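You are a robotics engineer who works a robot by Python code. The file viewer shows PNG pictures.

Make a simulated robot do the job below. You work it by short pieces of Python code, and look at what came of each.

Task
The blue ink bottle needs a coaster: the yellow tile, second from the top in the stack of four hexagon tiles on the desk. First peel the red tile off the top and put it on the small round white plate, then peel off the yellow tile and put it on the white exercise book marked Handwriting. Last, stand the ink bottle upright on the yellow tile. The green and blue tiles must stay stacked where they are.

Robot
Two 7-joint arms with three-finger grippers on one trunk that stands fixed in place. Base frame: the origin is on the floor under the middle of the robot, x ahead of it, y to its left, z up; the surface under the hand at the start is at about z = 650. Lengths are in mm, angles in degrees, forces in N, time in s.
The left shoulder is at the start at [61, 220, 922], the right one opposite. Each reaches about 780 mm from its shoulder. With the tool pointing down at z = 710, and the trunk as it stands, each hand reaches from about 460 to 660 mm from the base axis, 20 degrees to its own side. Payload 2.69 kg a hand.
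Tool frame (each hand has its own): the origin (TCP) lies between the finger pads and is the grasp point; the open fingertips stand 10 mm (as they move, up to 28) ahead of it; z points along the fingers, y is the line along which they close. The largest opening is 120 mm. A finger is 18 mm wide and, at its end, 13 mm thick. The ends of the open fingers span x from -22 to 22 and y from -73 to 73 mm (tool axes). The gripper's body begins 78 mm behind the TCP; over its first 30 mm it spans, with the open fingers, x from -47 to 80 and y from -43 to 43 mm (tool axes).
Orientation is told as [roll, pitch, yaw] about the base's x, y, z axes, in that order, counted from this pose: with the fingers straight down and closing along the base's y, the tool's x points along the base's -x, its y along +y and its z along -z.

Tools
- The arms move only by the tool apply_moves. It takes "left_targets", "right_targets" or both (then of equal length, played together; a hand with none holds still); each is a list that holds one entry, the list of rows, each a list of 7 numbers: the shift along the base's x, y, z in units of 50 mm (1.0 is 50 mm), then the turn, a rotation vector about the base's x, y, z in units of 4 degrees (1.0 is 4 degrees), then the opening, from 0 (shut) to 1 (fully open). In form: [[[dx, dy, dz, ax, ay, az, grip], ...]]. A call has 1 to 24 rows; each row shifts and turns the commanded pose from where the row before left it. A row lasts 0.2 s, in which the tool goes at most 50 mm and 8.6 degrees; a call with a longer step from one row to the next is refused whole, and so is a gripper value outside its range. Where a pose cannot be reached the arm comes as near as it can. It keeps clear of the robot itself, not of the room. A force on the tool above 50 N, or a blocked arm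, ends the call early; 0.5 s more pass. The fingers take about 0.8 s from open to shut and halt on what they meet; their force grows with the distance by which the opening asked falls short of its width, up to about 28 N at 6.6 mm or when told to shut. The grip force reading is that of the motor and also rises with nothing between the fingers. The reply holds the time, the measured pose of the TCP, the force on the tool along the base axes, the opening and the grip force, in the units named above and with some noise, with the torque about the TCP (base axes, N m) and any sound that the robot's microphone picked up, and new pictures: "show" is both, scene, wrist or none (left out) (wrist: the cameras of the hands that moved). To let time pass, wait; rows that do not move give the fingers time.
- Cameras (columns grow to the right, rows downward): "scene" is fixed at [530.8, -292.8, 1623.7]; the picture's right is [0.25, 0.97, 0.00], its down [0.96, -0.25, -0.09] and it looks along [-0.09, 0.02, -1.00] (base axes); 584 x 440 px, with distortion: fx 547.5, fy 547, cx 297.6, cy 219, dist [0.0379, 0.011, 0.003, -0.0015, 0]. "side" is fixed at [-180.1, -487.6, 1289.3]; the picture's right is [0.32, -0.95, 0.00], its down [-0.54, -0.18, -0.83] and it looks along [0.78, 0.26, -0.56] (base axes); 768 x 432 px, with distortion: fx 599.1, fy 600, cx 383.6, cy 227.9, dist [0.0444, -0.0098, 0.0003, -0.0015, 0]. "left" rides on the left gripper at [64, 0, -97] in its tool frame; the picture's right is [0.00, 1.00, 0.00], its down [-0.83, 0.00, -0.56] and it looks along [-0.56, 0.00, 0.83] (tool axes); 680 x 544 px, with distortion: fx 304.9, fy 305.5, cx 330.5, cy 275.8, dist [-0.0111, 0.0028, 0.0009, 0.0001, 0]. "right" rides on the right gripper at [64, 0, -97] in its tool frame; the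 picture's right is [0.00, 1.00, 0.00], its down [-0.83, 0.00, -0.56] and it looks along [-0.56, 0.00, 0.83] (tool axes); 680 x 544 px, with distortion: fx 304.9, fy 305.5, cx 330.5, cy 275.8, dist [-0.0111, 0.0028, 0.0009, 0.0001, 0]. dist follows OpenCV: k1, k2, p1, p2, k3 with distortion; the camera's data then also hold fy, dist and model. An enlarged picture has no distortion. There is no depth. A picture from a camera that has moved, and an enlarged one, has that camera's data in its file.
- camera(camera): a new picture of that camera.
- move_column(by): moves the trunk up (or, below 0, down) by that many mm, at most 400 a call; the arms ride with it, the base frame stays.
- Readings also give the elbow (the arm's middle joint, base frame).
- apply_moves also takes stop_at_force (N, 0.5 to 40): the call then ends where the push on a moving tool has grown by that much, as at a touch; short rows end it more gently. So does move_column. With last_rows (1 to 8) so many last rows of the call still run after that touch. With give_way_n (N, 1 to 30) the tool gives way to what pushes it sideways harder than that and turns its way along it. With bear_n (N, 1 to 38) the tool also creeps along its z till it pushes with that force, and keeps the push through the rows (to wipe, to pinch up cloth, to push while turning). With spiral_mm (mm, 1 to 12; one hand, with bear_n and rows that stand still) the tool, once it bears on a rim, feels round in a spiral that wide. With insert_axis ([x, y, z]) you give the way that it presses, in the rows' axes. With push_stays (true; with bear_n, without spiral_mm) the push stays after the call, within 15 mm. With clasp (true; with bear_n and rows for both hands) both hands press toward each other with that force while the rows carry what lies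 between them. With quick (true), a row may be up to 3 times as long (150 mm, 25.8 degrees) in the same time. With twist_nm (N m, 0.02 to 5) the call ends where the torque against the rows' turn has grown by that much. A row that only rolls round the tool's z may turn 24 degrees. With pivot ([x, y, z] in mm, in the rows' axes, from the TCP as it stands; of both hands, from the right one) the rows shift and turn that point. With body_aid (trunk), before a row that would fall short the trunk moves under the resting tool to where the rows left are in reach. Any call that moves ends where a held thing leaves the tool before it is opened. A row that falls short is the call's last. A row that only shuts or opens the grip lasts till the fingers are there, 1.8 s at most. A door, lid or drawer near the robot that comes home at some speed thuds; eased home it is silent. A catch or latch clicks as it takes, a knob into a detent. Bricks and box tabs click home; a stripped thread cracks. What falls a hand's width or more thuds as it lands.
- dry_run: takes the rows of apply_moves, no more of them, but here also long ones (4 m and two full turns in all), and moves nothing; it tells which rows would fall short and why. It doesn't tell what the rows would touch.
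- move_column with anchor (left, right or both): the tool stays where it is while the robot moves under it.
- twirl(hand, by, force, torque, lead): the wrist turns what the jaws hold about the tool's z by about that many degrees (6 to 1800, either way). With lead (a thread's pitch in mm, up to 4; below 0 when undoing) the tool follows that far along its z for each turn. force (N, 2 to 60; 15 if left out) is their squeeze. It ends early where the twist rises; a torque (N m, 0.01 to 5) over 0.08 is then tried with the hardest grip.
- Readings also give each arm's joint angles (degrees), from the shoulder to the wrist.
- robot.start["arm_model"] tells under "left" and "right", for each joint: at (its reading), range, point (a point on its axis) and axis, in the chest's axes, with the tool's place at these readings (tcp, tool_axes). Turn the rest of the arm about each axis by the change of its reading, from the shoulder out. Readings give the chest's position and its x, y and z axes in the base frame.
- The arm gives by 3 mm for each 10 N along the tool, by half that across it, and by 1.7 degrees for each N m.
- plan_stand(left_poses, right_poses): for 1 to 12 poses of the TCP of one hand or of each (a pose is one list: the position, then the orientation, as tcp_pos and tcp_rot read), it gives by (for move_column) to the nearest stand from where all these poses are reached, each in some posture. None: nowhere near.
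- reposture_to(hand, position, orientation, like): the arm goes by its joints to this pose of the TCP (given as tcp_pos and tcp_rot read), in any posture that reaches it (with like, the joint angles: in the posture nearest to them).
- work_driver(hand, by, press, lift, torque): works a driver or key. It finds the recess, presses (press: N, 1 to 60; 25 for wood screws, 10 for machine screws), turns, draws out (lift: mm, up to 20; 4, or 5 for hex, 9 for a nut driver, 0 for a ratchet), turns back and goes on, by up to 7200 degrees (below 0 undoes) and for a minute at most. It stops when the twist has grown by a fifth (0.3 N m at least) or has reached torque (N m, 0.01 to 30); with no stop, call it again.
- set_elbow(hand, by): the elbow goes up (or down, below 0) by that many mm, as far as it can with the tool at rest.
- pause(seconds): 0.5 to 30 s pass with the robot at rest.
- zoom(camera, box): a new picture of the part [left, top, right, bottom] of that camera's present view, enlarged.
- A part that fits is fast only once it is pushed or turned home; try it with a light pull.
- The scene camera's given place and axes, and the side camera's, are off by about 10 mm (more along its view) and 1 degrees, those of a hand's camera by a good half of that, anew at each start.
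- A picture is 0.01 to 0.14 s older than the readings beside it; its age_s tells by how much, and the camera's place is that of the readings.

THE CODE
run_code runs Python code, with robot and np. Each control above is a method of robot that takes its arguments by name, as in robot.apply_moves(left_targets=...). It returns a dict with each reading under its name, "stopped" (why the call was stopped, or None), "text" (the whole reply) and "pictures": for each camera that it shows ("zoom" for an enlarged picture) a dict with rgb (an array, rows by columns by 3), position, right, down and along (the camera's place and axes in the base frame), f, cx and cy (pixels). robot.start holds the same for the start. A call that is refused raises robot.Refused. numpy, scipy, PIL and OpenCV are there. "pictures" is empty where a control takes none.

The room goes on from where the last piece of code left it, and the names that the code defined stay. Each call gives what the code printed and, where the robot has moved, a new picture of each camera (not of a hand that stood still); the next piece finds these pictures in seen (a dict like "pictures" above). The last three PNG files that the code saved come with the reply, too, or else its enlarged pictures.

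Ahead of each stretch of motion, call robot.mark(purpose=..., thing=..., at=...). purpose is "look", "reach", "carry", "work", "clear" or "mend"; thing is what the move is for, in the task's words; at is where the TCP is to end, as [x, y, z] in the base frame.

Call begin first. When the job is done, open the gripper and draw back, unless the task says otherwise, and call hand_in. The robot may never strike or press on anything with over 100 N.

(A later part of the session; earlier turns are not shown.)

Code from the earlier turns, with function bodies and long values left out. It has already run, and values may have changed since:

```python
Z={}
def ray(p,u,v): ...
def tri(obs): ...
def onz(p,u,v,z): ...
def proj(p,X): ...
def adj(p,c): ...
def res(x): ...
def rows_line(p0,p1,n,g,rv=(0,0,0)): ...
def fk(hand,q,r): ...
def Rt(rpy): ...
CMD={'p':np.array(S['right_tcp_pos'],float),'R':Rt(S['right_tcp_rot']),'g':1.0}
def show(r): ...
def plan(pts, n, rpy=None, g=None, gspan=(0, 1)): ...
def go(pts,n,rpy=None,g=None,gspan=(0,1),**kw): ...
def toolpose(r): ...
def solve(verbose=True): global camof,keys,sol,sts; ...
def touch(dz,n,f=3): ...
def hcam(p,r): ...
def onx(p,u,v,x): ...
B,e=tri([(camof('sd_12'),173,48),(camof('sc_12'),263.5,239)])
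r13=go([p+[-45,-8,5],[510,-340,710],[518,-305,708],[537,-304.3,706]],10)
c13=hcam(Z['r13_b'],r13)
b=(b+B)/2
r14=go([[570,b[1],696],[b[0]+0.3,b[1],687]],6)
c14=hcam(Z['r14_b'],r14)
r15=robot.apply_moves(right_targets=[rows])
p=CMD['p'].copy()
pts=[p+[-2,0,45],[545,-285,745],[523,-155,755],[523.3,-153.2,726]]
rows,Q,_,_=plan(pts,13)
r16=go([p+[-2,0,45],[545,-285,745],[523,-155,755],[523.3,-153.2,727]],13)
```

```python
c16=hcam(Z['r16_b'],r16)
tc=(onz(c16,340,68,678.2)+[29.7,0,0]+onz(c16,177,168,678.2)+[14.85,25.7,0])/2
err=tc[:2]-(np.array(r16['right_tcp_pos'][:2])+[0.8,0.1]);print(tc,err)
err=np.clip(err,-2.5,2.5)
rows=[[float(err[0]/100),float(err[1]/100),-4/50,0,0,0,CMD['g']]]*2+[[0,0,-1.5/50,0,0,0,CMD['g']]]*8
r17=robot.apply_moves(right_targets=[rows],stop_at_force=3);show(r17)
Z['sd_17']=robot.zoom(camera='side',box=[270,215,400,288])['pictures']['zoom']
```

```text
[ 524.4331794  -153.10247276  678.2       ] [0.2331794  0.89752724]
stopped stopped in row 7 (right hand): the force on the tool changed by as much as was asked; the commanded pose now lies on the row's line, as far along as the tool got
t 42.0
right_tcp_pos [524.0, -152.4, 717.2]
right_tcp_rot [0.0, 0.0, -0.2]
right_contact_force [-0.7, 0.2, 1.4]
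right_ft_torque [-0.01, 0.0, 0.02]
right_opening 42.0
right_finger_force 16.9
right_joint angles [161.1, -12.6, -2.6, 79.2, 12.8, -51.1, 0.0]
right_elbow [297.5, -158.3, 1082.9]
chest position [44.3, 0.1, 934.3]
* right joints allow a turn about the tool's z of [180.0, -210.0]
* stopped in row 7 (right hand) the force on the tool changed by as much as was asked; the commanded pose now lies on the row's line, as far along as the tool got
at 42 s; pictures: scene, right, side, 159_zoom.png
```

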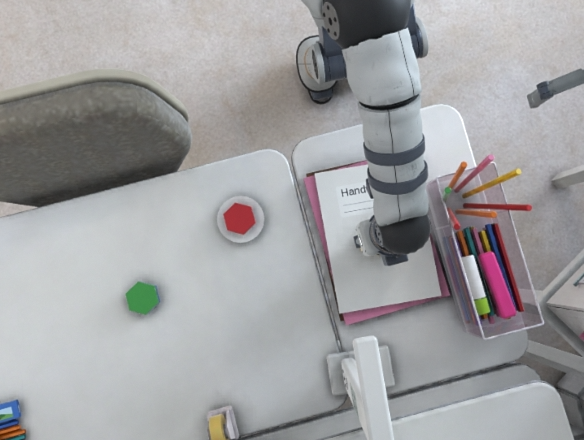

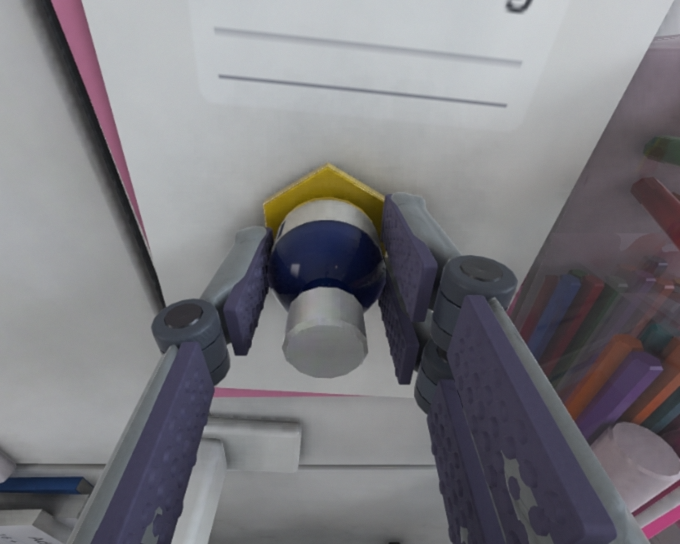

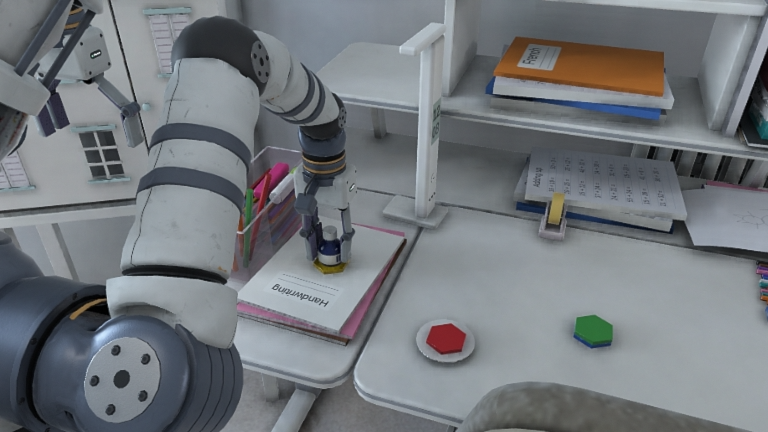

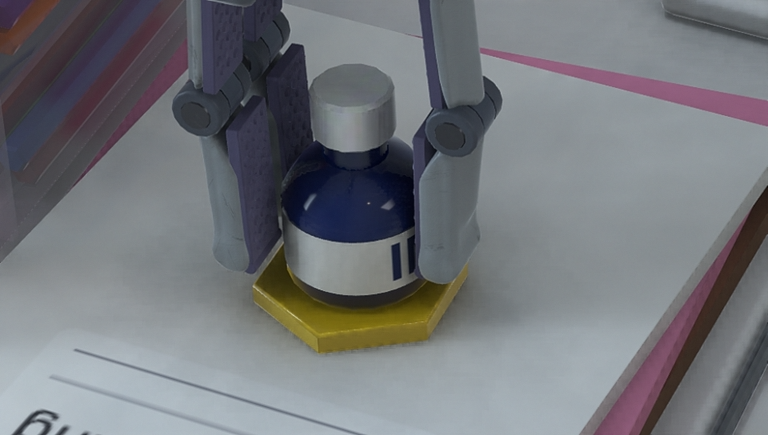

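```python
robot.mark(purpose='clear',thing='blue ink bottle',at=[480,-175,820])
r=robot.apply_moves(right_targets=[[[0,0,0,0,0,0,68/120]]]);CMD['g']=68/120;print(r['right_opening'],r['stopped'])
if r['right_opening']>60:
    CMD['p']=np.array(r['right_tcp_pos'],float);p=CMD['p'].copy()
    r18=go([p+[0,0,45],p+[-5,0,85],[480,-175,820]],8)
    if r18:
        Z['sd_e']=robot.zoom(camera='side',box=[230,180,640,410])['pictures']['zoom']
        Z['r18_e']=robot.zoom(camera='right',box=[270,150,470,310])['pictures']['zoom']
        Z['sd_e2']=robot.zoom(camera='side',box=[270,215,400,288])['pictures']['zoom']
```

```text
68.4 None
stopped None
t 46.3
right_tcp_pos [480.7, -175.1, 820.8]
right_tcp_rot [0.0, -0.2, -0.1]
right_contact_force [0.1, -0.7, 0.5]
right_ft_torque [0.0, -0.01, 0.02]
right_opening 68.4
right_finger_force 0.1
right_joint angles [150.8, 34.7, 69.3, 89.8, -66.1, -87.6, 50.2]
right_elbow [289.5, -365.1, 1042.7]
chest position [44.4, -0.0, 934.0]
* right joints allow a turn about the tool's z of [130.0, -220.0]
at 46 s; pictures: scene, right, side, 164_zoom.png, 165_zoom.png, 166_zoom.png
```

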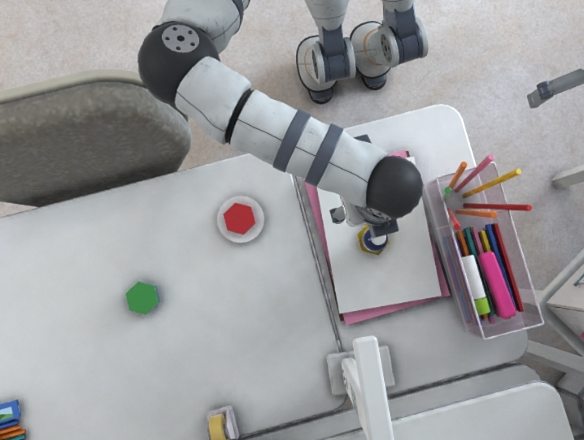

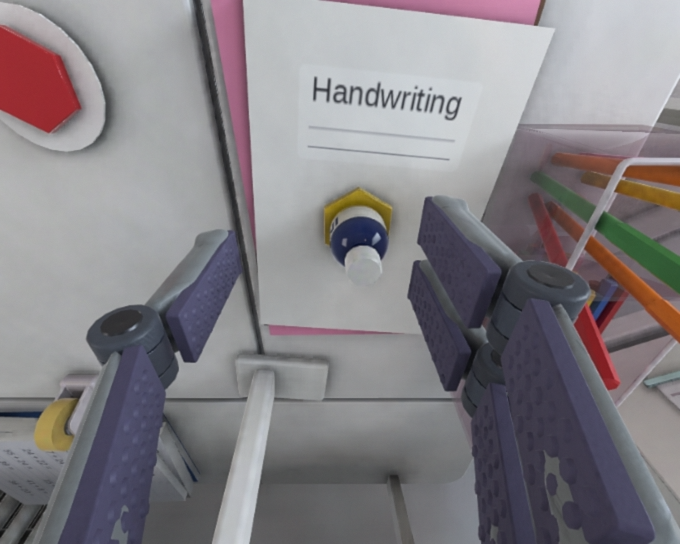

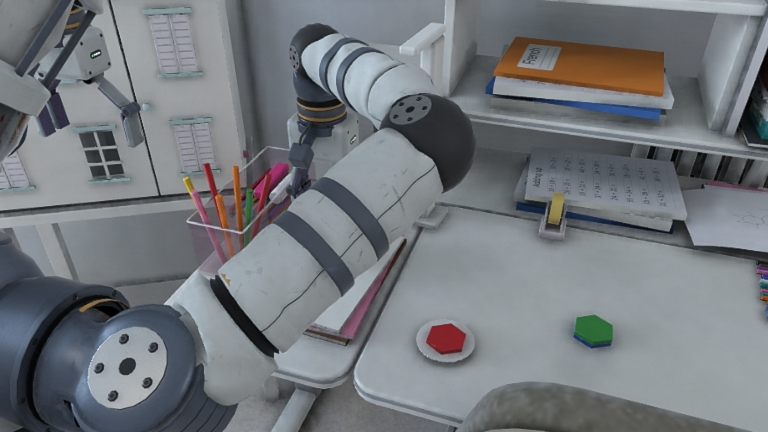

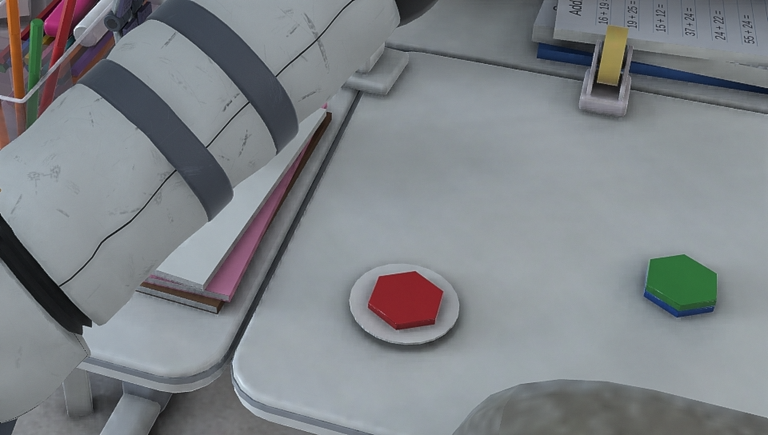

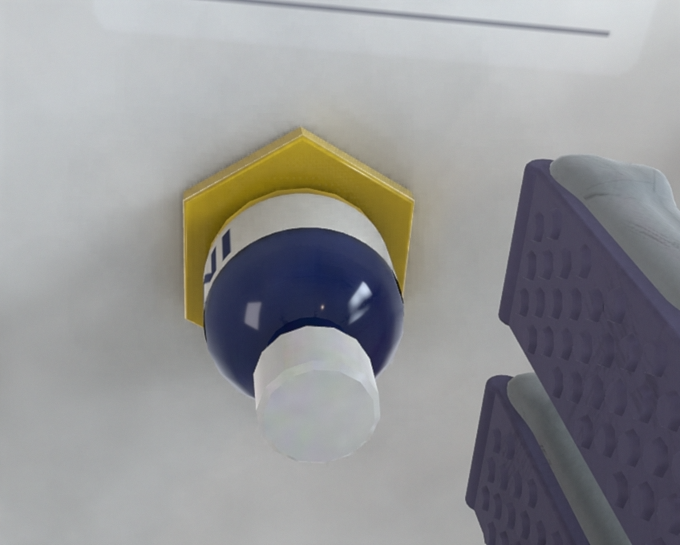

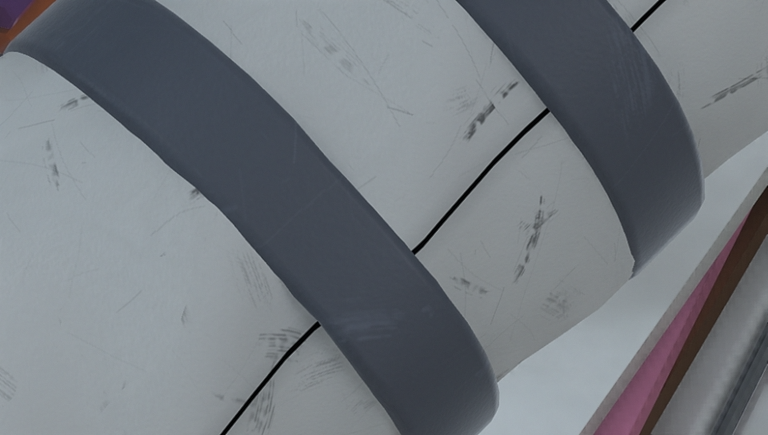

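Request:
hand_in()

```text
Handed in.
```

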